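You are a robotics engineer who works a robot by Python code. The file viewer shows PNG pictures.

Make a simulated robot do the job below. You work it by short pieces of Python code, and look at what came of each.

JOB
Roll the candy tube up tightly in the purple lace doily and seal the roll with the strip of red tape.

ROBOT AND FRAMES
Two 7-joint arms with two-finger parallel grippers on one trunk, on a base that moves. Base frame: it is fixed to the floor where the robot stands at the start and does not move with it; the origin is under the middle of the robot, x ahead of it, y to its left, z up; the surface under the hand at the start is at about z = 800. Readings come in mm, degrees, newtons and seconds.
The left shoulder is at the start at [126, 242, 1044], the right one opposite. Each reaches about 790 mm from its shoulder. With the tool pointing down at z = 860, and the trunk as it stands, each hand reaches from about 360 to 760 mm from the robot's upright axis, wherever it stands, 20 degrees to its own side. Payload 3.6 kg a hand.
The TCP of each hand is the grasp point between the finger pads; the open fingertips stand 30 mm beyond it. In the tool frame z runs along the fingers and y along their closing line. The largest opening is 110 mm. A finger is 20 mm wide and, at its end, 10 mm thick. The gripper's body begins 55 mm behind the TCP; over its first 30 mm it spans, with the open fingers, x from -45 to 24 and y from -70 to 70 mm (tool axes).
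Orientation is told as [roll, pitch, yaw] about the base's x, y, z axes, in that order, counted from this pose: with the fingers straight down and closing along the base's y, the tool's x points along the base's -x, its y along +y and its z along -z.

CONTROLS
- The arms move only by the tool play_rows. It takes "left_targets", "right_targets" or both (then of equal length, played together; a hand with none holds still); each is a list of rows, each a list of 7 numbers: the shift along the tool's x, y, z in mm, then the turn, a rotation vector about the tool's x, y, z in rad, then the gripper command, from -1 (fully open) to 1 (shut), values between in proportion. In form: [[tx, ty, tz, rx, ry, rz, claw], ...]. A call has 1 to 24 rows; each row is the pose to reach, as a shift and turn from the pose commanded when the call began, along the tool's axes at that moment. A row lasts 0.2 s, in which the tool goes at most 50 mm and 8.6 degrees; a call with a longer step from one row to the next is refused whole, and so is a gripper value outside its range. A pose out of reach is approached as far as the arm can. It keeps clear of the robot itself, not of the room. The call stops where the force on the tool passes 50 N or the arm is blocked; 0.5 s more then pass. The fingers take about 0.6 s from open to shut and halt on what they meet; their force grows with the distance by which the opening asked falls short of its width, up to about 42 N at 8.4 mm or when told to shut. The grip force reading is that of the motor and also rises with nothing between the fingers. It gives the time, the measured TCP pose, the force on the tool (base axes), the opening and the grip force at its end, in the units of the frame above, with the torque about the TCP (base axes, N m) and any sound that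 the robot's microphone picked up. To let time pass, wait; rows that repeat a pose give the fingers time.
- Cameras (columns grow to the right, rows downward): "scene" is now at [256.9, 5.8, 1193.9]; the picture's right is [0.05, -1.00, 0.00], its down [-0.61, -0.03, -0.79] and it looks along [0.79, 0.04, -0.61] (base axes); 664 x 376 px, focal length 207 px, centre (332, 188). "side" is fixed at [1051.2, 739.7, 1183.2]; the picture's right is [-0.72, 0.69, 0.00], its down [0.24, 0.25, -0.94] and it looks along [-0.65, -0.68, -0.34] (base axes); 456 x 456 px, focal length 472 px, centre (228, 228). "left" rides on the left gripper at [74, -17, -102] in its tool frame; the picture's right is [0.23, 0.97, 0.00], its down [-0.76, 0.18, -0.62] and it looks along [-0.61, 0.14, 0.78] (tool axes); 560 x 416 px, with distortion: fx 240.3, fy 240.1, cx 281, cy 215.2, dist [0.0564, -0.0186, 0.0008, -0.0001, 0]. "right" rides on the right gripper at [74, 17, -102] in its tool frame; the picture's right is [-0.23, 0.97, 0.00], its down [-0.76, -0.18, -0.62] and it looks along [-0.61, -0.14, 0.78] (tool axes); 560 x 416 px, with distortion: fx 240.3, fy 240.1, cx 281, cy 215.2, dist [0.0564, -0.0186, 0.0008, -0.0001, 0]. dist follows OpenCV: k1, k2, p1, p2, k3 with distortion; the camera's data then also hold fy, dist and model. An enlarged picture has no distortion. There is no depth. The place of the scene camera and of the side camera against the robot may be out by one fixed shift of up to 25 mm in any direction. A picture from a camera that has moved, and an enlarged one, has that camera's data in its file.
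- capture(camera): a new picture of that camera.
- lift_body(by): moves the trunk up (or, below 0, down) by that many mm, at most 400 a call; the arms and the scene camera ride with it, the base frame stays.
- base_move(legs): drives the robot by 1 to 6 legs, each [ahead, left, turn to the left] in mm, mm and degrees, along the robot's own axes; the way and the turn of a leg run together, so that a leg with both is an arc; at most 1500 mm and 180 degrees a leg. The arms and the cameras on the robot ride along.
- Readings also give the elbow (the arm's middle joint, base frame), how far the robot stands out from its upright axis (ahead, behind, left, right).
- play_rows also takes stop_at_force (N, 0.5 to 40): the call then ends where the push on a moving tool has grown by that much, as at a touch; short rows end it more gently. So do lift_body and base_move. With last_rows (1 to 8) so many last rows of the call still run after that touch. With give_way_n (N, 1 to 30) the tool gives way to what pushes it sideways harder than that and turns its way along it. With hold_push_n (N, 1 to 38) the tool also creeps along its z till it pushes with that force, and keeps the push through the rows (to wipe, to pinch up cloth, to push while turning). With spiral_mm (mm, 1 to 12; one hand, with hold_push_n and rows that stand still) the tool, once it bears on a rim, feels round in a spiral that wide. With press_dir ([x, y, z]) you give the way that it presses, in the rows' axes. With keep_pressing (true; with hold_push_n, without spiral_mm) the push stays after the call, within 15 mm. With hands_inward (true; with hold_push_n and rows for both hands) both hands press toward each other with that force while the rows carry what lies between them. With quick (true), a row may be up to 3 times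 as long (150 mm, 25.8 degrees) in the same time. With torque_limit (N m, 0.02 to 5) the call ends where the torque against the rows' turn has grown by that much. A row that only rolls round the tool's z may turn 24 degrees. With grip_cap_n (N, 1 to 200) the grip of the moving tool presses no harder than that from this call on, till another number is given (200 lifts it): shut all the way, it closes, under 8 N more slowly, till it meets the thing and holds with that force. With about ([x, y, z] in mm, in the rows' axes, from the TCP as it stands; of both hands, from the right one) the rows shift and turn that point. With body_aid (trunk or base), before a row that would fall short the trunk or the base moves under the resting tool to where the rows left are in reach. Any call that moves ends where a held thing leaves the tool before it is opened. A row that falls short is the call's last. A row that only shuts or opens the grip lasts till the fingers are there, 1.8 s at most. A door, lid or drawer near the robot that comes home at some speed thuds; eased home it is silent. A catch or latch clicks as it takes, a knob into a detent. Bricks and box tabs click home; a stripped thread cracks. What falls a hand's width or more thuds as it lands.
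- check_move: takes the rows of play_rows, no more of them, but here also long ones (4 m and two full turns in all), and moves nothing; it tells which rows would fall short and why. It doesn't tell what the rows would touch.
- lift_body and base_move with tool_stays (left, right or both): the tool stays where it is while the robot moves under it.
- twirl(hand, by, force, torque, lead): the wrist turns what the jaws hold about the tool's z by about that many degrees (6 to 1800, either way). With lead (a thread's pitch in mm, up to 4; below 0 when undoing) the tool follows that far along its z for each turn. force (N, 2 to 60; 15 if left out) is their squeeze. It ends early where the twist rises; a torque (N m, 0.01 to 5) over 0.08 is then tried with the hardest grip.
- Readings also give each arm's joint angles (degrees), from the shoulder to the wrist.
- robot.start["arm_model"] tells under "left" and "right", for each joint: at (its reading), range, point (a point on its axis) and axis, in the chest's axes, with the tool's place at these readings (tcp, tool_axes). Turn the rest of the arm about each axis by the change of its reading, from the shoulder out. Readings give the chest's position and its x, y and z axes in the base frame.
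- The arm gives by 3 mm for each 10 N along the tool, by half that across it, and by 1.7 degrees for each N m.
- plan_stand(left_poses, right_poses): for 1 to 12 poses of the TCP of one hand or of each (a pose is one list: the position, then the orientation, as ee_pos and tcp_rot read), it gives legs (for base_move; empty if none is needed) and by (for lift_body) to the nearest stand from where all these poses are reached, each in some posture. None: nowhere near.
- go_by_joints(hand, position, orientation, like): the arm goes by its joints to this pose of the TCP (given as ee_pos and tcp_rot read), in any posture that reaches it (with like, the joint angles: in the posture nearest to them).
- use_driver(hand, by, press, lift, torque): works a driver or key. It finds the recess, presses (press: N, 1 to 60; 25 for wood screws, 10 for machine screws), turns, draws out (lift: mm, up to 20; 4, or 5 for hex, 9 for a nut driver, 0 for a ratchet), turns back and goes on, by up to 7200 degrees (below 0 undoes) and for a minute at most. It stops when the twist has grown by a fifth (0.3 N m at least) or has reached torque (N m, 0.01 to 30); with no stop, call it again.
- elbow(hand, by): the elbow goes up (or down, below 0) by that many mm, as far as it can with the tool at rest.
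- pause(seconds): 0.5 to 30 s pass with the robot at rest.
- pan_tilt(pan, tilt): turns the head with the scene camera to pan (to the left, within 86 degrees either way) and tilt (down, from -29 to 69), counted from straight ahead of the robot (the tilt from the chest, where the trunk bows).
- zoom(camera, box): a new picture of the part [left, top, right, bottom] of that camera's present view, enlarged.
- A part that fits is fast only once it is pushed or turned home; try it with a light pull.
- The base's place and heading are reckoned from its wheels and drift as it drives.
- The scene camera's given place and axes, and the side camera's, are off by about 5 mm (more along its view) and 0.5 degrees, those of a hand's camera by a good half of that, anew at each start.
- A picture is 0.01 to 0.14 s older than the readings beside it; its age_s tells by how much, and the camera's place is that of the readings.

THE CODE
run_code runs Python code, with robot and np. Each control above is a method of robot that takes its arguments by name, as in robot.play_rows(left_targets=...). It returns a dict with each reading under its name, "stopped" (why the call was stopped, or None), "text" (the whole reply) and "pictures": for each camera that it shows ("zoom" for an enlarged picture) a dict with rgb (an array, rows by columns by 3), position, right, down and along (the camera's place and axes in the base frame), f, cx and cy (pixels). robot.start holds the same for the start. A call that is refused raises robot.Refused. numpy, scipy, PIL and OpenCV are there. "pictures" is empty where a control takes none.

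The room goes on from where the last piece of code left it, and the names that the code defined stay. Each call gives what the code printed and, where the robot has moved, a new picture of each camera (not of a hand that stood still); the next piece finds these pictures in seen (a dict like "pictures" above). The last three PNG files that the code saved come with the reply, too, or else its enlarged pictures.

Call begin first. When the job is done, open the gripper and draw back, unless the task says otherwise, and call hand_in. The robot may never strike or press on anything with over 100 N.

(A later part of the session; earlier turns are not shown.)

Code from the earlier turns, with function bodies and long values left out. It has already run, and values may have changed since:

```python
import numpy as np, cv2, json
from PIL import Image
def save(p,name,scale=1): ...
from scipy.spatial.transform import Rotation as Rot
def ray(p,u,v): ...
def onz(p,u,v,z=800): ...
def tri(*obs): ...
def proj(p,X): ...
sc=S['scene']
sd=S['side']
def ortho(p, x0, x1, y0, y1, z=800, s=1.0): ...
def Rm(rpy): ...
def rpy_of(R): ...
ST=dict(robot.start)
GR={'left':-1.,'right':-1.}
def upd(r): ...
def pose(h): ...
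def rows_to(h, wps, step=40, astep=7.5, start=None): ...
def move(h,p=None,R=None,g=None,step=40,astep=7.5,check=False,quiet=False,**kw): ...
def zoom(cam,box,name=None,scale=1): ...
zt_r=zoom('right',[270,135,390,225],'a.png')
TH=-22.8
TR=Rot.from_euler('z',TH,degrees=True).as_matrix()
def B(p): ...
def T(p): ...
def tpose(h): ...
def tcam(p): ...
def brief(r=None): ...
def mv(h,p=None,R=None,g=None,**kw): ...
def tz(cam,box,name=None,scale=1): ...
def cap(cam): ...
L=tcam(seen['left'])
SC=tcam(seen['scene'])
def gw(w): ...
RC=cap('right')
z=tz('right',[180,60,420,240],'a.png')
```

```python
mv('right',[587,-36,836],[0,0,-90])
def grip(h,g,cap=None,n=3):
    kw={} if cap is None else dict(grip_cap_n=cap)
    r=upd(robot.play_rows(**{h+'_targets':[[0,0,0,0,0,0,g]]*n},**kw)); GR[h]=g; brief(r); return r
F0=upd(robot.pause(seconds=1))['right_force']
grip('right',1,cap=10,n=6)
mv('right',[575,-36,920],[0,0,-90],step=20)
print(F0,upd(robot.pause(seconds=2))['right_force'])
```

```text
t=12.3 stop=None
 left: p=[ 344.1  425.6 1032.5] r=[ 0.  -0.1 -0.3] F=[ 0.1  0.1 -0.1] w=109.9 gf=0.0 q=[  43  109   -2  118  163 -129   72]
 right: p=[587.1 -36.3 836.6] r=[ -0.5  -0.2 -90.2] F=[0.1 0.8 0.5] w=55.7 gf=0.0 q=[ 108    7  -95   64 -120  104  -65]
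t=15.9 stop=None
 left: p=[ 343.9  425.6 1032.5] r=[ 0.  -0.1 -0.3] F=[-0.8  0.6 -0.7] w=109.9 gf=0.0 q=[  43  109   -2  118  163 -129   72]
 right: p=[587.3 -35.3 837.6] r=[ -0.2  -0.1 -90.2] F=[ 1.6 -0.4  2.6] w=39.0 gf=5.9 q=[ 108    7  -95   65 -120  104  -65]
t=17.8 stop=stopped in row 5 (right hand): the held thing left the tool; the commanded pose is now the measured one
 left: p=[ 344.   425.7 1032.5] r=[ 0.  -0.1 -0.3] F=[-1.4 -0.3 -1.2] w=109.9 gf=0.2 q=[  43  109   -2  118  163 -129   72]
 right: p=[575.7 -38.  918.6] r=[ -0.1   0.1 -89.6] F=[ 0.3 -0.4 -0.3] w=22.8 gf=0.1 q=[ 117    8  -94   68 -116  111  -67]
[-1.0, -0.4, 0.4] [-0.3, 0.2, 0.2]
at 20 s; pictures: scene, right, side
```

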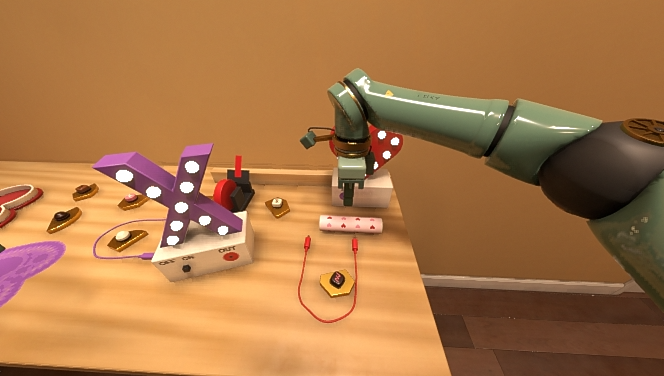

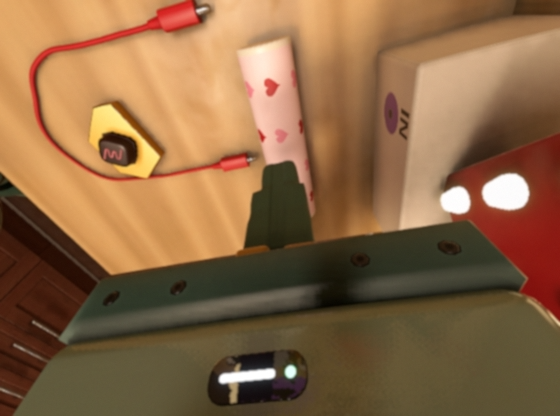

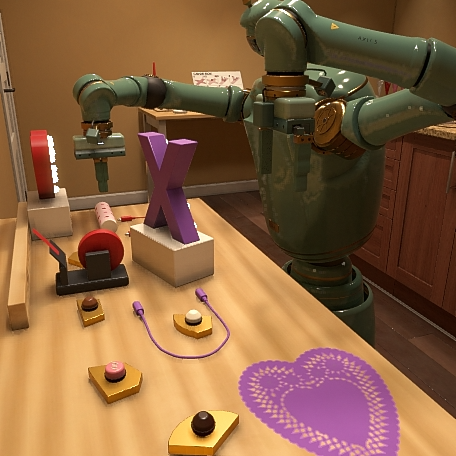

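```python
RC2=tcam(seen['right'])
z2=tz('right',[140,0,380,180],'b.png',1.5)
save(RC,'a.png',2); save(RC2,'c.png',2)
print(RC['position'],RC2['position'],z['position'])
```

```text
[ 580.3   23.4 1061.7] [ 594.9   34.8 1021. ] [607.8  37.8 941.1]
at 20 s; pictures: b.png, a.png, c.png
```

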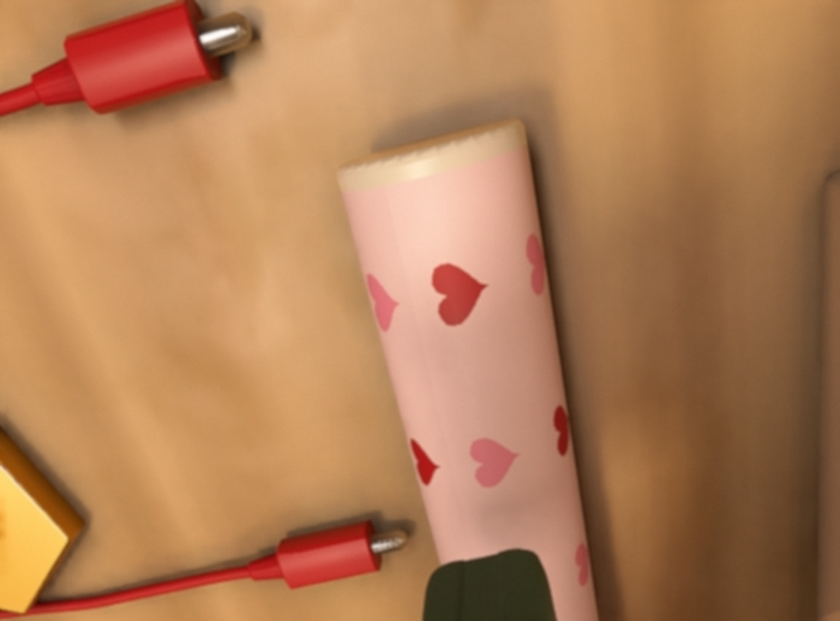

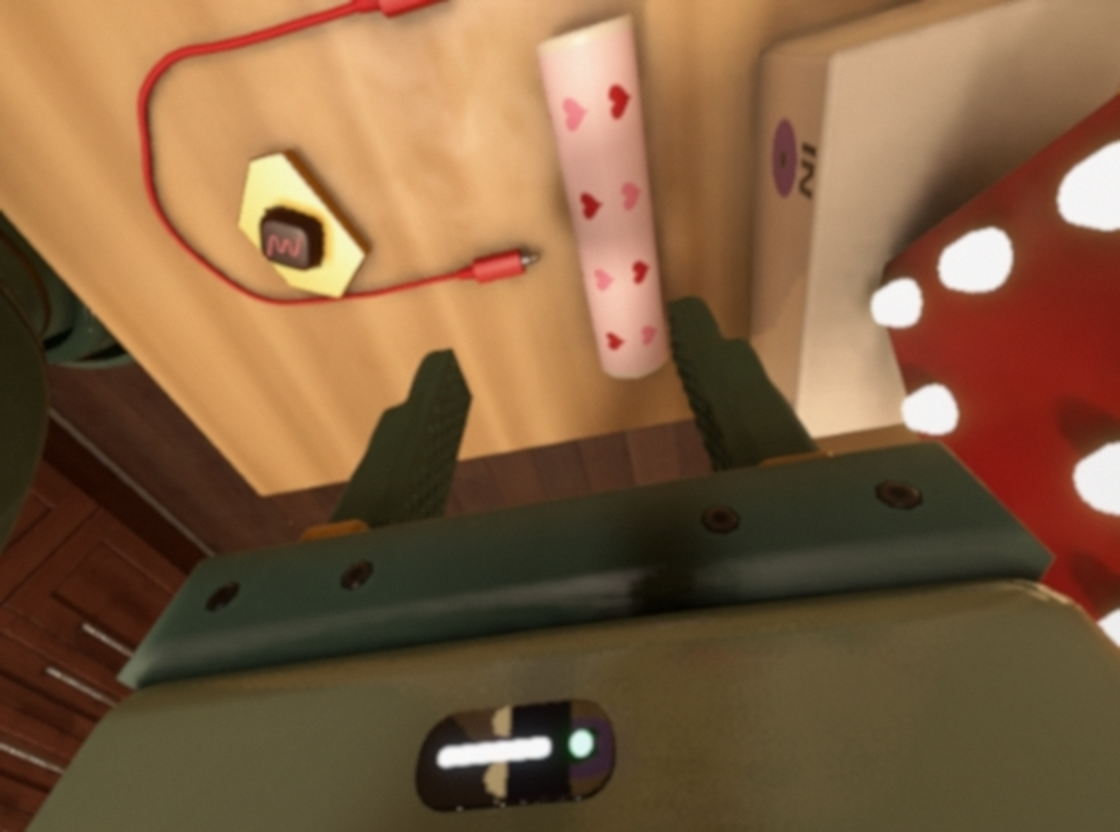

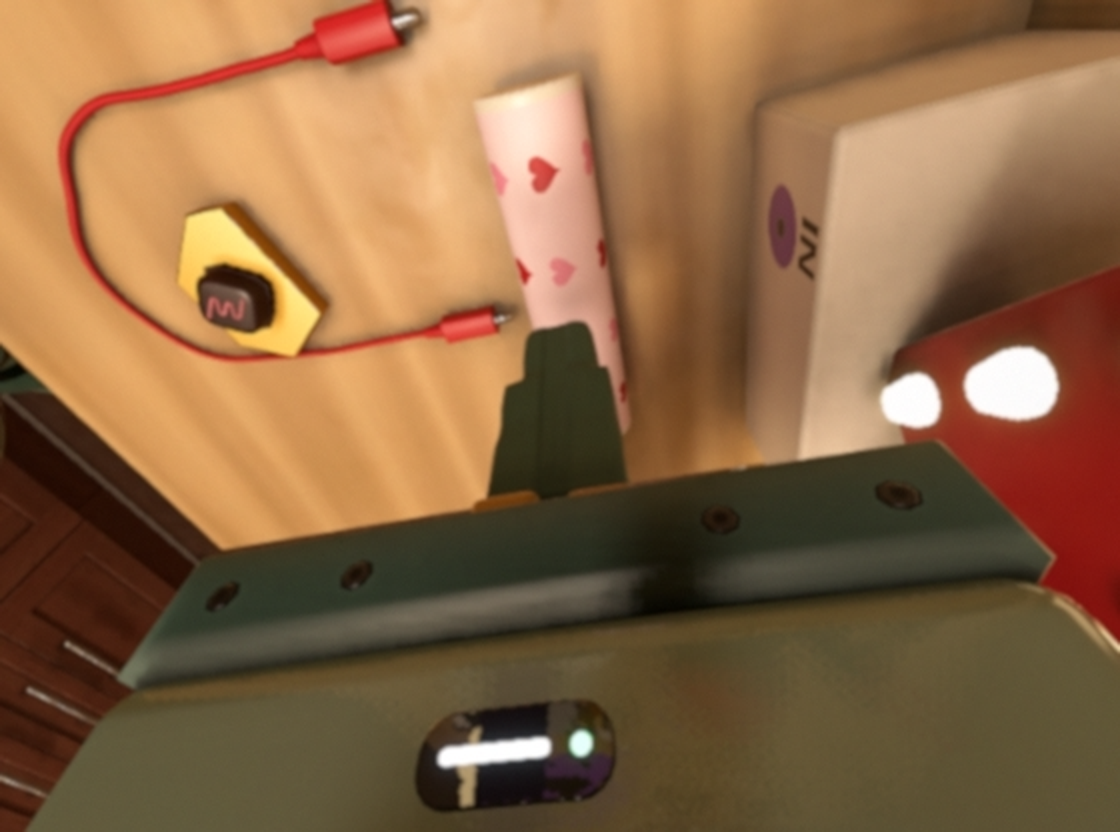

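```python
Z1=tcam(zt_r)
print('plug tip',tri((RC,538/2,257/2),(RC2,512/2,318/2),(Z1,233,108)))
print('IN',tri((RC,783/2,158/2),(RC2,782/2,227/2),(Z1,330,347)))
print('box corner',tri((RC,760/2,55/2),(RC2,757/2,108/2),(z,502,42),(Z1,388,291)))
print('table corner',tri((RC,260/2,496/2),(SC,0,0))[0]*0)
print('fingertip proj',proj(z,[[589.4-27.8,-35.8+10,808.8],[589.4+27.8,-35.8+10,808.8],[589.4+27.8,-35.8+10,813.8]]))
for zz in (805,812,819):
    print(zz,onz(z2,339/1.5,173/1.5,zz),onz(z2,523/1.5,120/1.5,zz),onz(z2,440/1.5,565/1.5,zz),onz(z2,596/1.5,615/1.5,zz))
```

```text
plug tip (array([547.3, -59.9, 804. ]), [0.7, 0.6, 0.1])
IN (array([659.4, -34.1, 836.4]), [0.7, 0.5, 0.3])
box corner (array([659.9,  -0.2, 801.2]), [1.5, 1.1, 2.0, 0.6])
table corner [0. 0. 0.]
fingertip proj [[121.8 258.8]
 [330.9 213.1]
 [333.6 221.8]]
805 [558.2  24.1 805. ] [598.   24.5 805. ] [555.7 -68.6 805. ] [595.7 -93.8 805. ]
812 [559.4  24.5 812. ] [597.9  24.8 812. ] [556.9 -65.2 812. ] [595.6 -89.6 812. ]
819 [560.6  24.8 819. ] [597.8  25.1 819. ] [558.2 -61.9 819. ] [595.6 -85.4 819. ]
at 20 s; pictures: none, as the robot has not moved
```

```python
mv('right',[577.5,-41,890],[0,0,-91],g=gw(54))
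grip('right',gw(54),n=3)
mv('right',[577.5,-41,860],[0,0,-91],step=15)
r=mv('right',[577.5,-41,833],[0,0,-91],step=10,stop_at_force=5)
z=tz('right',[180,60,420,240],'a.png')
```

```text
t=20.9 stop=None
 left: p=[ 344.2  425.6 1032.6] r=[ 0.  -0.1 -0.3] F=[-0.8 -0.4 -0.2] w=109.9 gf=0.0 q=[  43  109   -2  118  163 -129   72]
 right: p=[576.3 -41.1 890. ] r=[  0.2  -0.1 -91.2] F=[ 0.2  0.2 -1.2] w=53.9 gf=0.0 q=[ 114    9  -95   70 -117  108  -64]
t=21.6 stop=None
 left: p=[ 344.   425.7 1032.5] r=[ 0.  -0.1 -0.3] F=[-0.4  0.3  0.7] w=109.9 gf=0.0 q=[  43  109   -2  118  163 -129   72]
 right: p=[576.2 -40.9 890.2] r=[  0.2  -0.1 -91.2] F=[-0.4  0.4  0.5] w=53.9 gf=0.0 q=[ 114    9  -95   70 -117  108  -64]
t=22.7 stop=None
 left: p=[ 344.   425.7 1032.6] r=[ 0.  -0.1 -0.3] F=[-0.3  0.5  1.3] w=109.9 gf=0.1 q=[  43  109   -2  118  163 -129   72]
 right: p=[579.5 -40.7 859.8] r=[  0.1  -0.1 -90.8] F=[ 0.4 -0.  -0.4] w=53.9 gf=0.0 q=[ 111    8  -95   69 -118  105  -63]
t=24.4 stop=None
 left: p=[ 344.   425.8 1032.5] r=[ 0.  -0.1 -0.3] F=[ 0.5 -0.8  0. ] w=109.9 gf=0.0 q=[  43  109   -2  118  163 -129   72]
 right: p=[577.2 -40.3 833.1] r=[  0.1   0.1 -90.9] F=[-0.2  0.  -0.9] w=53.9 gf=0.1 q=[ 108    9  -96   70 -119  102  -61]
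at 24 s; pictures: scene, right, side, a.png
```

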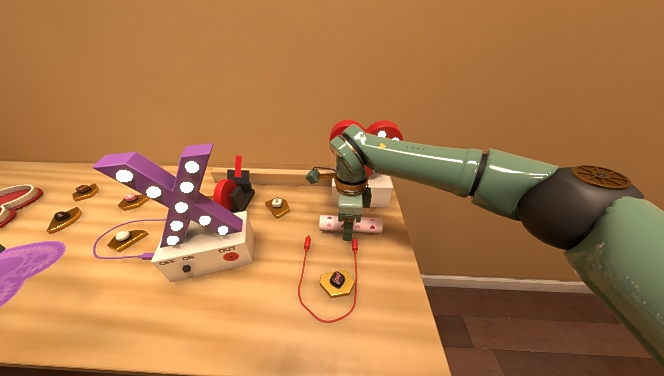

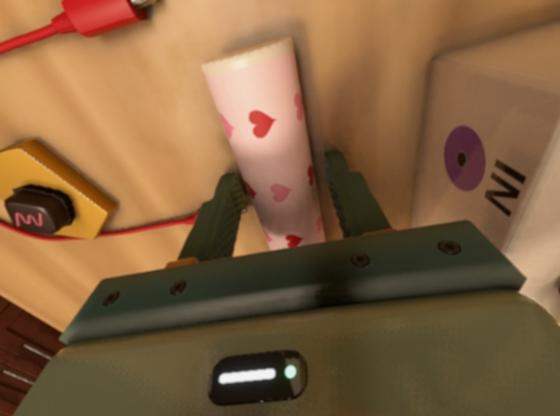

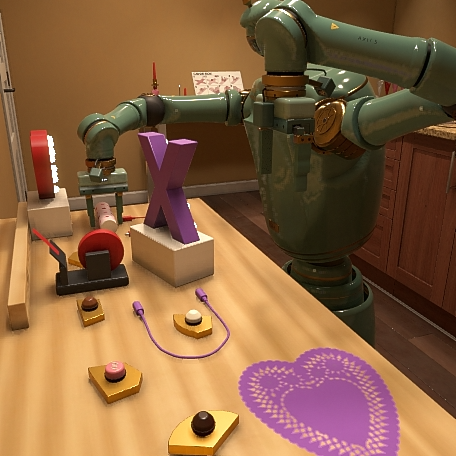

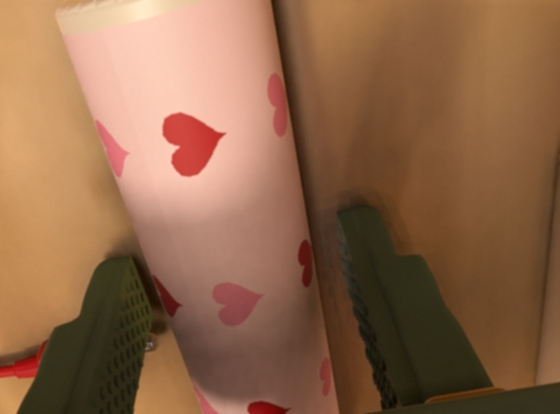

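```python
F0=upd(robot.pause(seconds=2))['right_force']
grip('right',1,cap=22,n=6)
r=upd(robot.pause(seconds=1)); brief(r)
p,R=tpose('right')
mv('right',p+[0,0,15],None,step=5)
r=upd(robot.pause(seconds=2)); brief(r); print(F0,r['right_force'],r['right_wrist_torque'])
z=tz('right',[180,60,420,240],'a.png')
z=tz('scene',[310,190,400,250],'b.png')
```

```text
t=28.5 stop=None
 left: p=[ 344.1  425.7 1032.5] r=[ 0.  -0.1 -0.3] F=[-1.1  0.6 -0.4] w=109.9 gf=0.1 q=[  43  109   -2  118  163 -129   72]
 right: p=[576.5 -40.9 832.4] r=[ -0.1   0.1 -90.9] F=[ 0.3 -0.4 -0.5] w=38.3 gf=19.8 q=[ 108    9  -96   70 -119  102  -61]
t=29.5 stop=None
 left: p=[ 344.1  425.7 1032.5] r=[ 0.  -0.1 -0.3] F=[-0.3  0.9 -0.2] w=109.9 gf=0.0 q=[  43  109   -2  118  163 -129   72]
 right: p=[576.5 -41.  832.4] r=[ -0.1   0.1 -90.9] F=[-0.1 -0.1  0.4] w=38.3 gf=20.0 q=[ 108    9  -96   70 -119  102  -61]
t=30.7 stop=None
 left: p=[ 344.2  425.8 1032.4] r=[ 0.   0.  -0.3] F=[ 0.1 -0.4  0.5] w=109.9 gf=0.1 q=[  43  109   -2  118  163 -129   72]
 right: p=[574.6 -40.6 849.3] r=[ -0.1   0.1 -90.9] F=[-0.6 -1.6 -2. ] w=38.3 gf=19.7 q=[ 110    9  -96   70 -118  104  -61]
t=32.7 stop=None
 left: p=[ 344.1  425.7 1032.5] r=[ 0.  -0.1 -0.3] F=[0.1 0.2 0.2] w=109.9 gf=0.0 q=[  43  109   -2  118  163 -129   72]
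 right: p=[574.6 -40.7 849.2] r=[ -0.1   0.1 -90.9] F=[ 0.2  0.5 -2.2] w=38.3 gf=19.2 q=[ 110    9  -96   70 -118  104  -61]
[0.3, -0.2, -0.2] [0.4, 0.4, -2.2] [0.02, -0.03, -0.01]
at 33 s; pictures: scene, right, side, a.png, b.png
```

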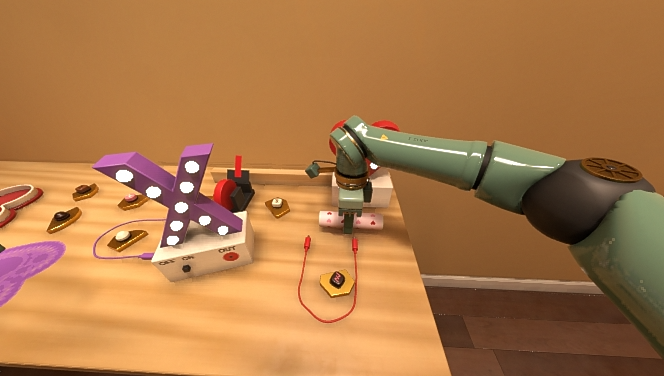

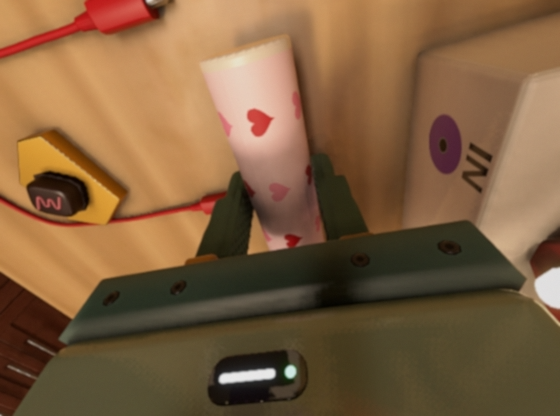

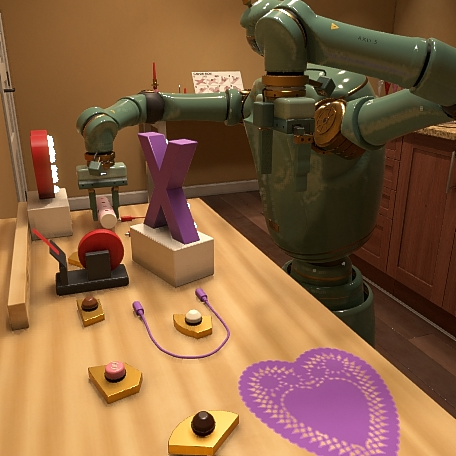

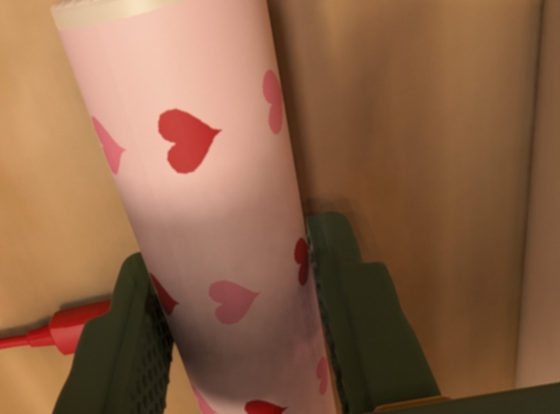

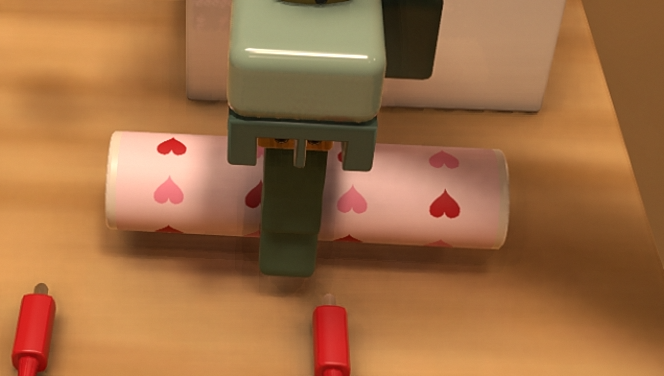

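```python
print('cabinet foot', T(onz(sd,420,310,0)),T(onz(sd,370,280,0)))
print('O lamp', T(onz(sc,92,164)),T(onz(sc,116,154)),T(onz(sc,63,158)))
mv('right',[560,-41,930],[0,0,-90],step=15)
mv('right',[380,-180,1000],[0,0,-90],step=20)
mv('left',[340,260,1100],[0,0,0],check=True)
```

```text
cabinet foot [-952.2 -488.4    0. ] [-930.  -855.7    0. ]
O lamp [ 441.5 1177.7  800. ] [ 520.7 1187.9  800. ] [ 415.6 1333.   800. ]
t=34.4 stop=None
 left: p=[ 344.2  425.7 1032.4] r=[ 0.   0.  -0.3] F=[ 0.6 -0.2  0.6] w=109.9 gf=0.0 q=[  43  109   -2  118  163 -129   72]
 right: p=[562.4 -41.8 928.9] r=[ -0.1   0.1 -90.4] F=[-0.4 -0.8 -0.4] w=38.3 gf=19.8 q=[ 119   10  -94   73 -114  111  -64]
t=37.2 stop=None
 left: p=[ 344.   425.7 1032.5] r=[ 0.  -0.1 -0.3] F=[ 0.  -0.3  0. ] w=109.9 gf=0.0 q=[  43  109   -2  117  164 -129   72]
 right: p=[ 381.5 -179.5  999.9] r=[ -0.1   0.  -89.9] F=[-0.  -0.2 -0.9] w=38.3 gf=20.0 q=[ 129   46  -84  125 -107  122  -50]
left hand would fall short: row 2, 3, 4, 5 (row 2: joint 5 at its end (1 is at the shoulder); short by 25.0 mm and 0.0 degrees; another posture of the arm reaches the last pose; with body_aid the robot looks for a place from which the rows are in reach)
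at 37 s; pictures: scene, right, side
```

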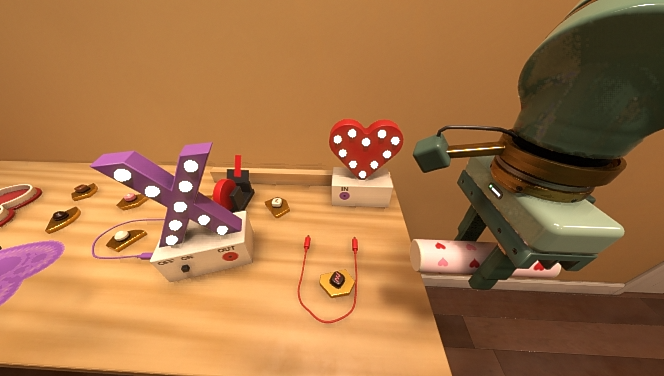

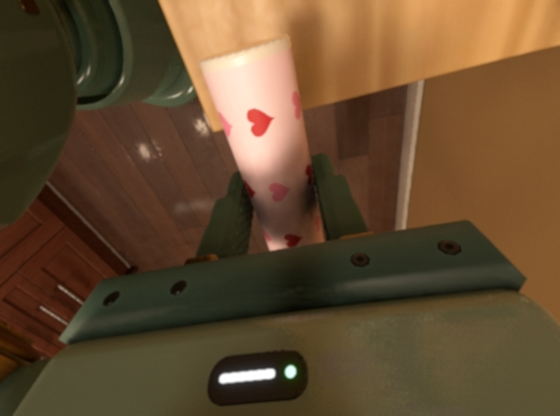

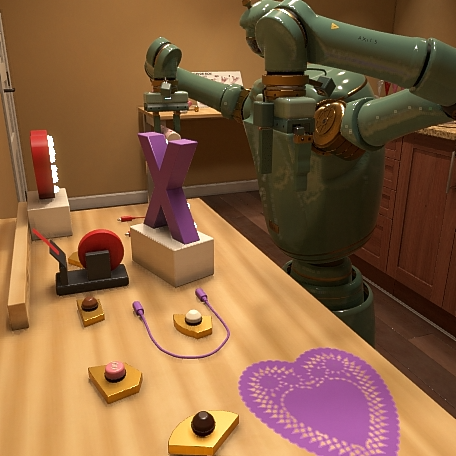

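```python
r=upd(robot.base_move(legs=[[-130,0,0]])); brief(r)
r=upd(robot.pan_tilt(pan=60,tilt=40))
```

```text
t=39.0 stop=None
 left: p=[ 210.8  424.7 1031.4] r=[ 0.   0.  -0.3] F=[-0.5  0.2  0. ] w=109.9 gf=0.2 q=[  43  109   -2  117  164 -129   72]
 right: p=[ 247.5 -180.   999.2] r=[ -0.2   0.  -90. ] F=[ 0.3 -0.1 -0.9] w=38.3 gf=19.2 q=[ 129   46  -84  125 -107  122  -50]
at 41 s; pictures: scene, right, left, side
```

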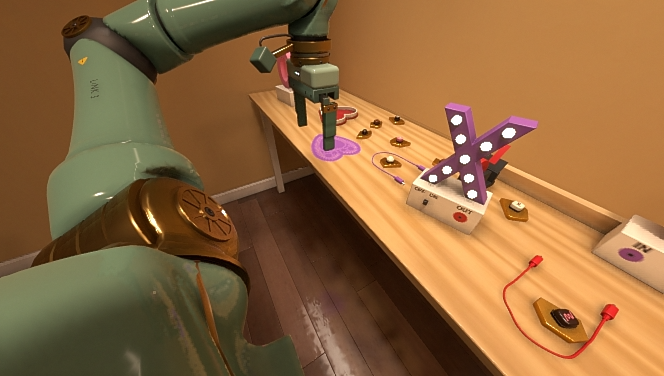

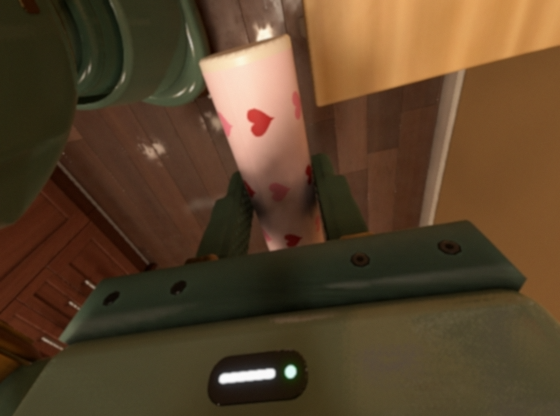

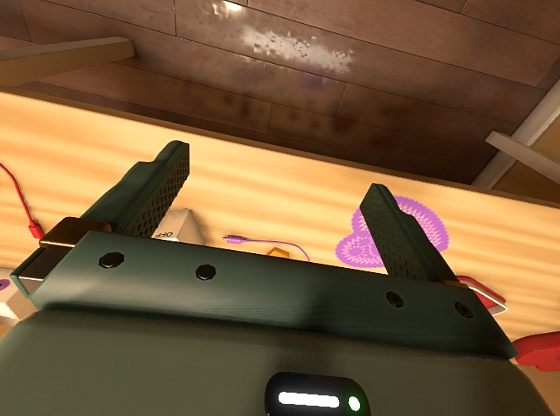

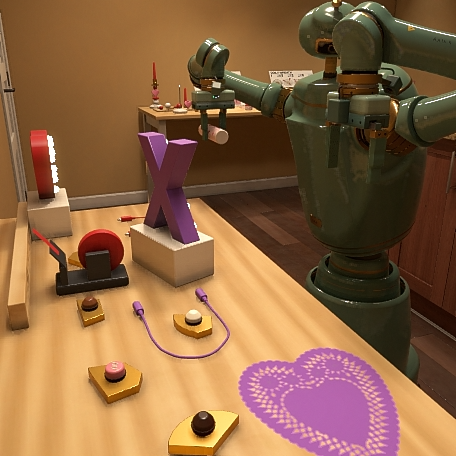

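```python
r=upd(robot.pan_tilt(pan=0,tilt=45))
r=upd(robot.base_move(legs=[[0,690,0],[60,0,0]])); brief(r); print(r['text'])
```

```text
t=47.5 stop=None
 left: p=[ 268.9 1143.  1033. ] r=[0.  0.1 0.5] F=[ 0.4 -0.7 -0.5] w=109.9 gf=0.0 q=[  43  109   -2  117  164 -129   72]
 right: p=[311.7 538.1 997.5] r=[  0.    0.1 -89.3] F=[ 0.5  0.5 -1.1] w=38.3 gf=19.2 q=[ 129   46  -84  125 -107  122  -50]
time_s: 47.5
left_ee_pos: [690.8, 949.5, 1033.0]
left_tcp_rot: [0.0, 0.1, -22.3]
left_force: [0.1, -0.8, -0.5]
left_wrist_torque: [-0.01, 0.02, 0.03]
left_grip_width: 109.9
left_grip_force: 0.0
left_joint angles: [43.1, 109.3, -2.2, 117.3, 163.7, -128.8, 71.9]
left_elbow: [484.4, 1137.2, 1145.4]
right_ee_pos: [495.9, 375.3, 997.5]
right_tcp_rot: [0.0, 0.1, -112.1]
right_force: [0.7, 0.3, -1.1]
right_wrist_torque: [0.02, 0.01, 0.04]
right_grip_width: 38.3
right_grip_force: 19.2
right_joint angles: [129.3, 45.5, -83.5, 125.3, -106.6, 122.2, -49.9]
right_elbow: [334.5, 141.1, 1135.9]
trunk travel left (down, up): [-161.0, 602.0]
robot x, y, heading: [176.7, 686.3, -22.2]
stands out: [470.0, 316.0, 610.0, 508.0]
chest position: [281.2, 643.4, 1046.8]
chest axes: [[0.8818, -0.3637, -0.3003], [0.3813, 0.9245, 0.0], [0.2776, -0.1145, 0.9539]]
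head pan, tilt: [0.0, 45.0]
at 48 s; pictures: scene, right, left, side
```

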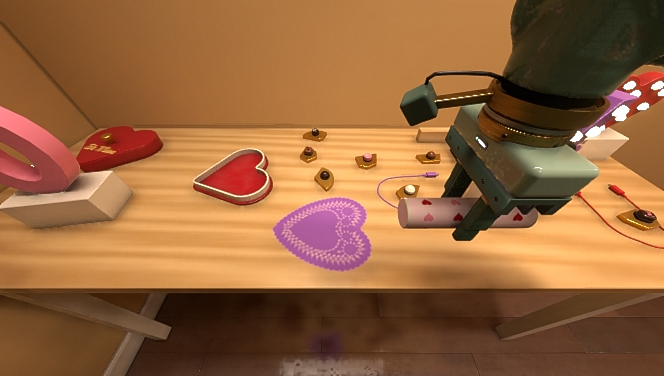

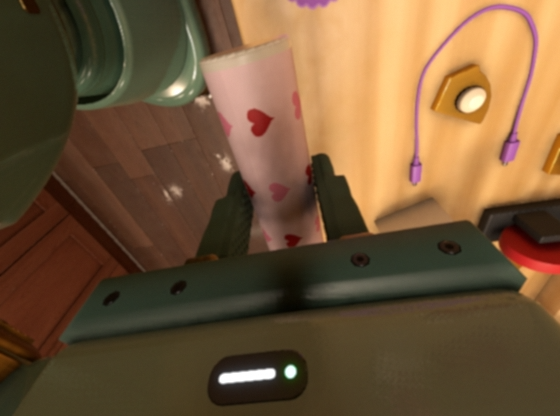

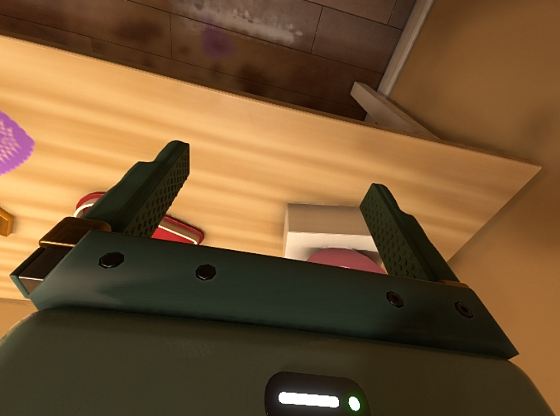

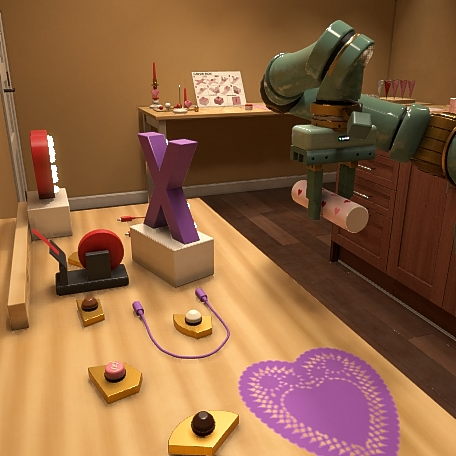

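```python
z=tz('side',[180,55,256,131],'a.png',2)
SC=cap('scene')
def grid(img,x0,x1,y0,y1,s,d=50):
    img=img.copy()
    for x in range(int(np.ceil(x0/d)*d),x1,d):
        v=int((x1-x)*s); cv2.line(img,(0,v),(12,v),(0,255,255),1); cv2.putText(img,str(x),(14,v+4),0,0.4,(0,255,255),1)
        for y in range(int(np.ceil(y0/d)*d),y1,d):
            cv2.drawMarker(img,(int((y1-y)*s),v),(0,255,255),cv2.MARKER_CROSS,7,1)
    for y in range(int(np.ceil(y0/d)*d),y1,d):
        u=int((y1-y)*s); cv2.putText(img,str(y),(u-12,12),0,0.4,(0,255,255),1)
    return img
def omap(p,x0,x1,y0,y1,z=800,s=2,name='a.png',d=50):
    Image.fromarray(grid(ortho(p,x0,x1,y0,y1,z,s),x0,x1,y0,y1,s,d)).save(name)
zz=tz('scene',[170,110,480,300])
omap(zz,250,750,400,1050,800,1.6,'b.png')
```

```text
at 48 s; pictures: a.png, b.png
```

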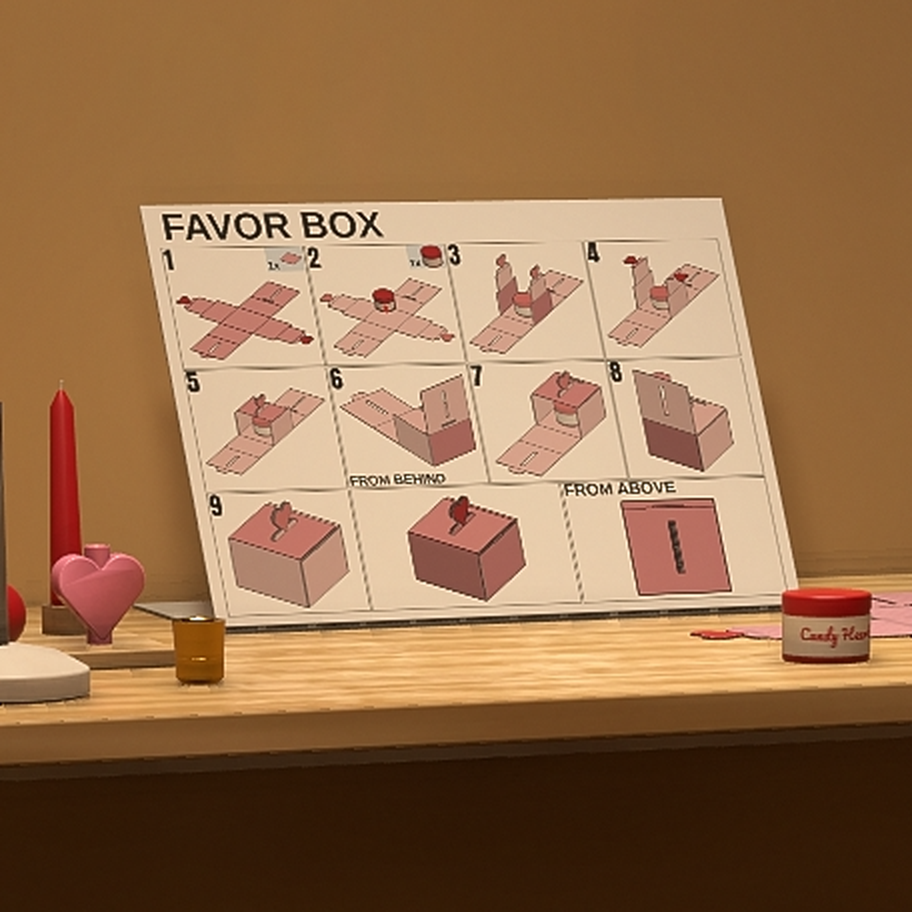

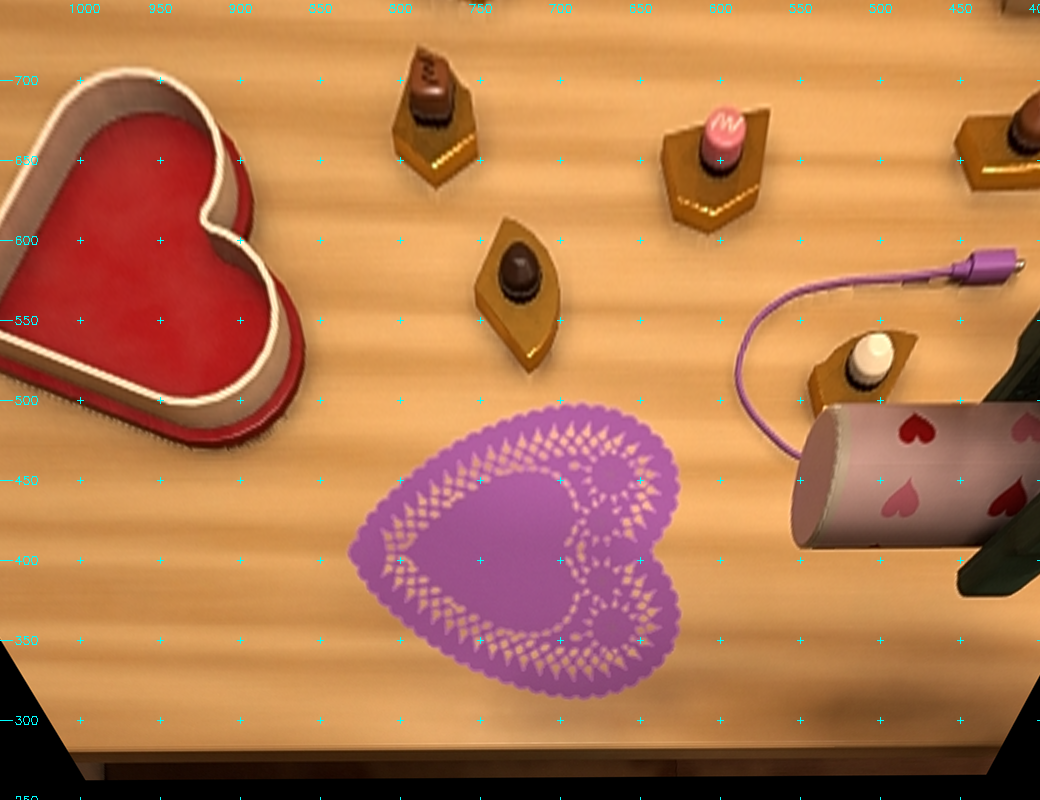

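```python
from scipy.optimize import least_squares
AM=robot.start['arm_model']
def chest():
    return T(ST['chest position']), TR.T@np.array(ST['chest axes']).T
def _rot(ax,a):
    x,y,z=ax; c,s=np.cos(a),np.sin(a); C=1-c
    return np.array([[c+x*x*C,x*y*C-z*s,x*z*C+y*s],[y*x*C+z*s,c+y*y*C,y*z*C-x*s],[z*x*C-y*s,z*y*C+x*s,c+z*z*C]])
MD={h:dict(at=np.array(AM[h]['at']),pt=np.array(AM[h]['point']),ax=np.array([np.array(a)/np.linalg.norm(a) for a in AM[h]['axis']]),tcp=np.array(AM[h]['tcp']),Rt=np.array(AM[h]['tool_axes']).T,rng=np.array(AM[h]['range'])) for h in AM}
def fk(h,q,ch=None):
    m=MD[h]; cp,cR=ch or chest()
    R=cR.copy(); t=cp.copy(); pts=[]; axs=[]
    for i in range(7):
        pts.append(R@m['pt'][i]+t); axs.append(R@m['ax'][i])
        Ri=_rot(m['ax'][i],np.radians(q[i]-m['at'][i]))
        t=t+R@(m['pt'][i]-Ri@m['pt'][i]); R=R@Ri
    return R@m['tcp']+t, R@m['Rt'], np.array(pts), np.array(axs)
for h in('left','right'):
    p,R,pts,_=fk(h,ST[h+'_joint angles']); print(h,p,rpy_of(R),tpose(h)[0]); print(pts)
def ik(h,p,R,q0,ch=None,margin=4,it=80):
    m=MD[h]; q=np.array(q0,float); lo=m['rng'][:,0]+margin; hi=m['rng'][:,1]-margin; q=np.clip(q,lo,hi); ch=ch or chest()
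    for k in range(it):
        pp,RR,pts,axs=fk(h,q,ch)
        e=np.r_[(p-pp)/200,Rot.from_matrix(R@RR.T).as_rotvec()]
        if np.linalg.norm(e)<1e-3: break
        J=np.vstack([np.cross(axs,pp-pts).T/200,axs.T])
        w=np.ones(7)
        for _ in range(2):
            Jw=J*w; dq=np.degrees(w*(Jw.T@np.linalg.solve(Jw@Jw.T+1e-3*np.eye(6),e)))
            w=np.where(((q<=lo+1e-6)&(dq<0))|((q>=hi-1e-6)&(dq>0)),0,w)
        dq*=min(1,15/max(1e-9,np.abs(dq).max())); q=np.clip(q+dq,lo,hi)
    return q,np.linalg.norm(e)
def iks(h,p,R,n=60,ch=None,seed=0):
    rs=np.random.RandomState(seed); m=MD[h]; out=[]
    for i in range(n):
        q,e=ik(h,np.array(p,float),R,rs.uniform(m['rng'][:,0],m['rng'][:,1]),ch)
        if e<2e-3:
            mg=np.minimum(q-m['rng'][:,0],m['rng'][:,1]-q).min(); out.append((mg,q,fk(h,q,ch)[2][3]))
    out.sort(key=lambda x:-x[0]); return out
for mg,q,el in iks('left',[400,900,900],Rm([0,0,0]))[:14]: print(round(mg),q.round(),el.round())
```

```text
left [ 269.2 1143.1 1031.9] [-0.1  0.1  0.4] [ 268.9 1143.  1033. ]
[[  27.2  875.7 1041.2]
 [  26.7  943.7 1041.2]
 [  12.7 1031.9 1069. ]
 [   6.9 1238.5 1145.8]
 [  96.6 1224.8 1179.1]
 [ 269.5 1143.4 1221.9]
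 [ 269.4 1143.3 1166.9]]
right [312.6 537.3 999. ] [ -0.    0.1 -89.2] [311.7 538.1 997.5]
[[  29.6  528.3 1041.1]
 [  30.1  460.3 1041.1]
 [  91.4  394.  1065.5]
 [ 252.3  259.5 1133.2]
 [ 289.2  344.9 1159.5]
 [ 312.7  537.1 1189. ]
 [ 312.7  537.2 1134. ]]
27 [ 105.   46.  -77.  113.  137. -125.  111.] [ 263. 1149. 1036.]
27 [ 131.   45. -110.  113. -105.   97. -145.] [ 250. 1145. 1130.]
26 [ 140.   42. -121.  113.  135.  -88.   88.] [ 245. 1134. 1162.]
24 [  97.   44.  -67.  113.  140. -136.  118.] [ 266. 1143. 1007.]
19 [  91.   42.  -60.  113.  144. -145.  125.] [ 268. 1136.  986.]
18 [ 110.   46.  -83.  113. -126.  120. -154.] [ 261. 1151. 1053.]
16 [ 106.   46.  -79.  113. -130.  124. -156.] [ 263. 1150. 1040.]
14 [ 103.   45.  -75.  113. -134.  128. -158.] [ 264. 1148. 1029.]
13 [ 149.   36. -134.  113.  -85.   76. -143.] [ 237. 1111. 1202.]
11 [-48. 136.  68. 113. 134. -96.  93.] [ 250. 1144. 1134.]
10 [  98.   44.  -69.  113. -140.  134. -162.] [ 266. 1145. 1013.]
9 [ 152.   34. -138.  113.  -81.   72. -144.] [ 234. 1102. 1215.]
5 [  94.   43.  -64.  113. -147.  140. -167.] [ 267. 1140.  997.]
4 [-32. 143.  48. 113. 137. -78.  81.] [ 238. 1116. 1196.]
at 48 s; pictures: none, as the robot has not moved
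```

```python
def jpath(h,q1,n=8):
    q0=np.array(ST[h+'_joint angles'])
    for t in np.linspace(0,1,n+1):
        p,R,pts,_=fk(h,q0+(q1-q0)*t); print(p,rpy_of(R),'el',pts[3],'wr',pts[5])
def gj(h,p,R,like):
    R=np.array(R,float)
    if R.shape==(3,): R=Rm(R)
    r=upd(robot.go_by_joints(hand=h,position=[float(x) for x in B(p)],orientation=[float(x) for x in rpy_of(TR@R)],like=[float(x) for x in like])); brief(r); return r
q,e=ik('left',np.array([330,930,980.]),Rm([0,0,0]),[120,45,-90,113,130,-110,100]); print(q,e); jpath('left',q)
```

```text
[ 133.5   56.   -93.6  124.9  152.6 -118.8  109.6] 2.248620981165761e-05
[ 269.2 1143.1 1031.9] [-0.1  0.1  0.4] el [   6.9 1238.5 1145.8] wr [ 269.5 1143.4 1221.9]
[ 272.9 1134.5 1006.6] [-6.9 -0.3  4.5] el [  10.4 1249.6 1107.4] wr [ 270.2 1157.1 1195.3]
[ 283.8 1113.1  986. ] [-12.5   0.3   6.2] el [  27.2 1255.4 1074.4] wr [ 280.5 1154.2 1171.5]
[ 298.1 1082.1  972.7] [-16.4   1.3   5.9] el [  54.8 1255.7 1050.8] wr [ 296.8 1135.9 1154.9]
[ 311.8 1045.5  966.9] [-18.    2.2   4.2] el [  89.1 1250.8 1039.6] wr [ 314.5 1104.6 1147.4]
[ 322.  1007.7  966.9] [-17.1   2.8   2.1] el [ 125.8 1241.1 1042.4] wr [ 328.8 1063.9 1148.3]
[327.7 973.3 970.3] [-13.6   2.7   0.2] el [ 160.  1226.8 1059.1] wr [ 336.4 1018.1 1154.8]
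[329.7 946.4 974.9] [-7.8  1.9 -0.6] el [ 187.4 1208.7 1088.2] wr [ 336.4  972.  1163.1]
[330. 930. 980.] [-0. -0. -0.] el [ 204.4 1187.3 1127. ] wr [ 330.   930.1 1170. ]
at 48 s; pictures: none, as the robot has not moved
```

```python
q,e=ik('left',np.array([360,900,960.]),Rm([0,0,0]),[115,45,-88,113,135,-115,105]); print(q,e)
gj('left',[360,900,960],[0,0,0],q)
mv('left',[400,830,900],[0,0,0],g=gw(50))
L=cap('left'); zl=tz('left',[60,0,420,260],'b.png',1.5); omap(L,280,560,600,900,800,3,'a.png')
```

```text
[ 124.6   48.9  -88.9  119.5  147.2 -119.   111.6] 0.00040497761204159264
t=50.4 stop=None
 left: p=[359.6 900.2 959. ] r=[-0.3  0.   0. ] F=[-0.2 -0.3 -0.1] w=109.9 gf=0.1 q=[ 126   49  -90  119  147 -118  110]
 right: p=[310.5 538.8 999.8] r=[  0.1   0.1 -89.3] F=[ 0.3 -0.8 -1.4] w=38.3 gf=19.9 q=[ 130   45  -83  125 -106  123  -50]
t=51.6 stop=None
 left: p=[400.3 829.8 899.2] r=[0.3 0.4 0. ] F=[ 0.7  0.8 -0.5] w=50.0 gf=0.1 q=[ 117   34  -92  109  135 -111  110]
 right: p=[310.6 539.1 999.8] r=[  0.1   0.1 -89.3] F=[-0.3 -0.1 -1.2] w=38.3 gf=19.6 q=[ 130   45  -83  125 -106  123  -50]
at 52 s; pictures: scene, left, side, b.png, a.png
```

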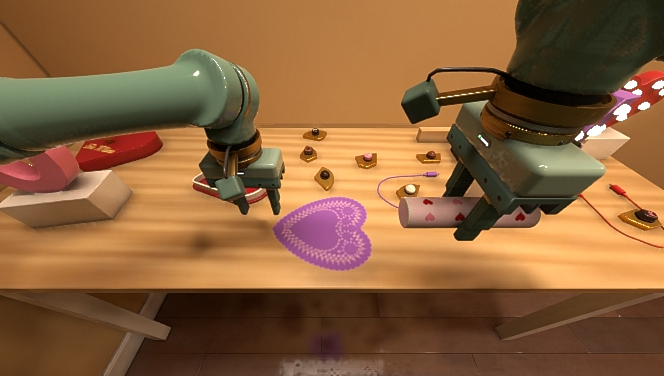

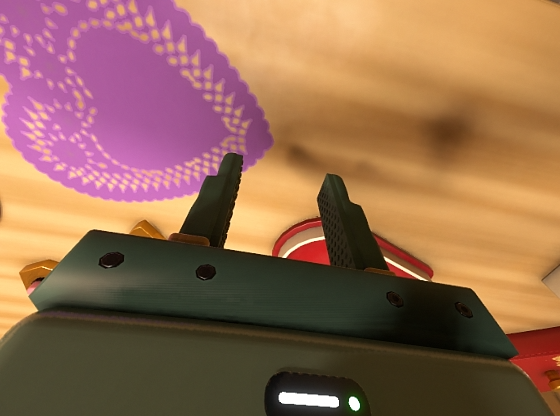

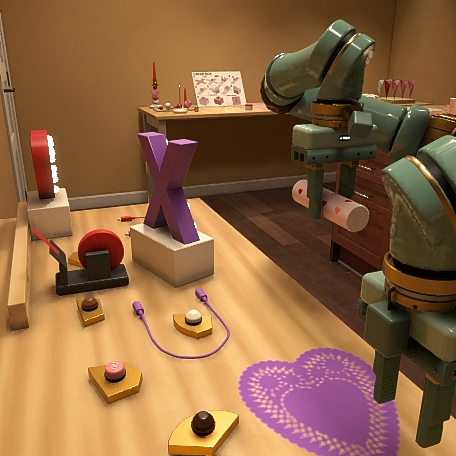

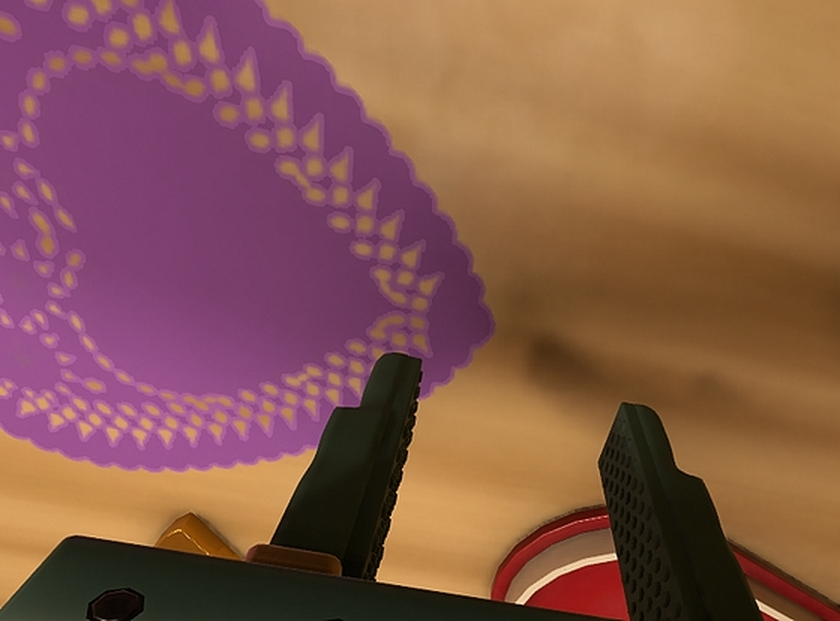

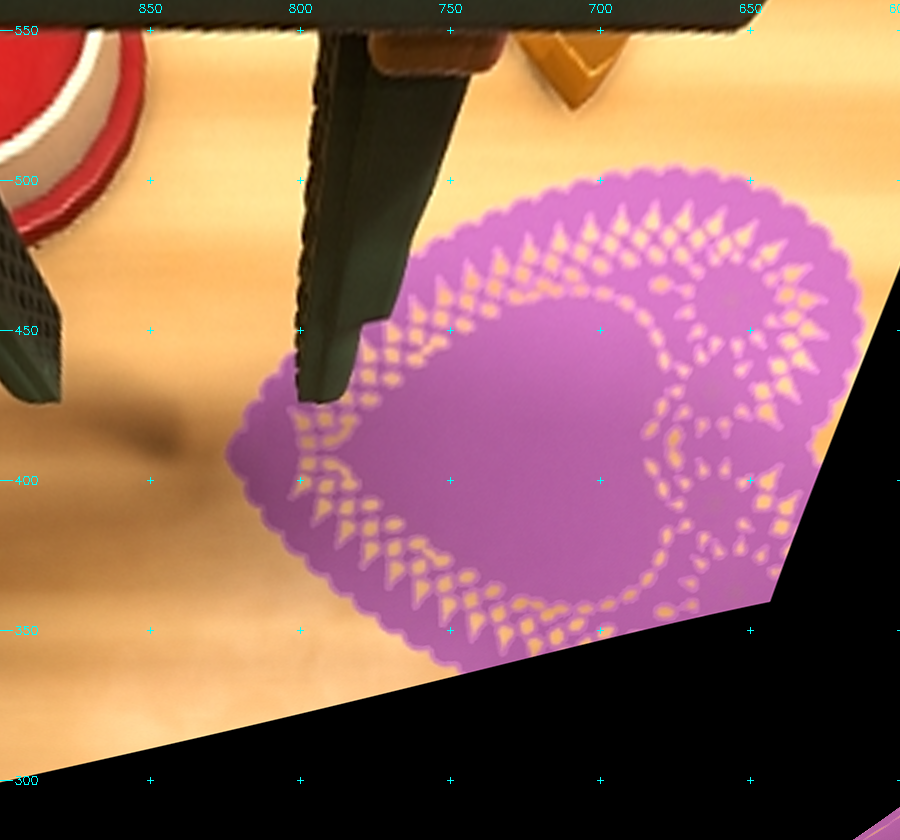

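```python
mv('left',[380,865,845],[0,0,0],g=gw(30))
r=mv('left',[380,865,824],[0,0,0],step=2,stop_at_force=3)
r=upd(robot.pause(seconds=1)); brief(r)
zl=tz('left',[160,80,400,260],'b.png',1.5)
```

```text
t=52.5 stop=None
 left: p=[380.7 867.  846. ] r=[-0.2 -0.2  0. ] F=[-0.1 -0.5  0.2] w=29.8 gf=0.1 q=[ 109   43  -93  117  124 -106  108]
 right: p=[310.9 538.6 999.5] r=[  0.1   0.1 -89.4] F=[ 0.6  0.3 -0.7] w=38.3 gf=19.7 q=[ 130   45  -83  125 -106  123  -50]
t=55.2 stop=stopped in row 11 (left hand): the force on the tool changed by as much as was asked; the commanded pose now lies on the row's line, as far along as the tool got
 left: p=[381.2 865.3 830.2] r=[-0.1 -0.2 -0. ] F=[-1.  -0.4 -0.3] w=29.8 gf=0.1 q=[ 107   42  -93  117  121 -105  108]
 right: p=[310.6 538.7 999.5] r=[  0.1   0.1 -89.3] F=[-0.7  0.  -1. ] w=38.3 gf=19.7 q=[ 130   45  -83  125 -106  123  -50]
t=56.2 stop=None
 left: p=[381.6 865.3 829.8] r=[-0.1 -0.2 -0. ] F=[-0.2  0.8  1.4] w=29.8 gf=0.9 q=[ 107   42  -93  117  121 -105  108]
 right: p=[310.7 538.7 999.4] r=[  0.1   0.1 -89.3] F=[-0.7 -0.5 -1.4] w=38.3 gf=19.8 q=[ 130   45  -83  125 -106  123  -50]
at 56 s; pictures: scene, left, side, b.png
```

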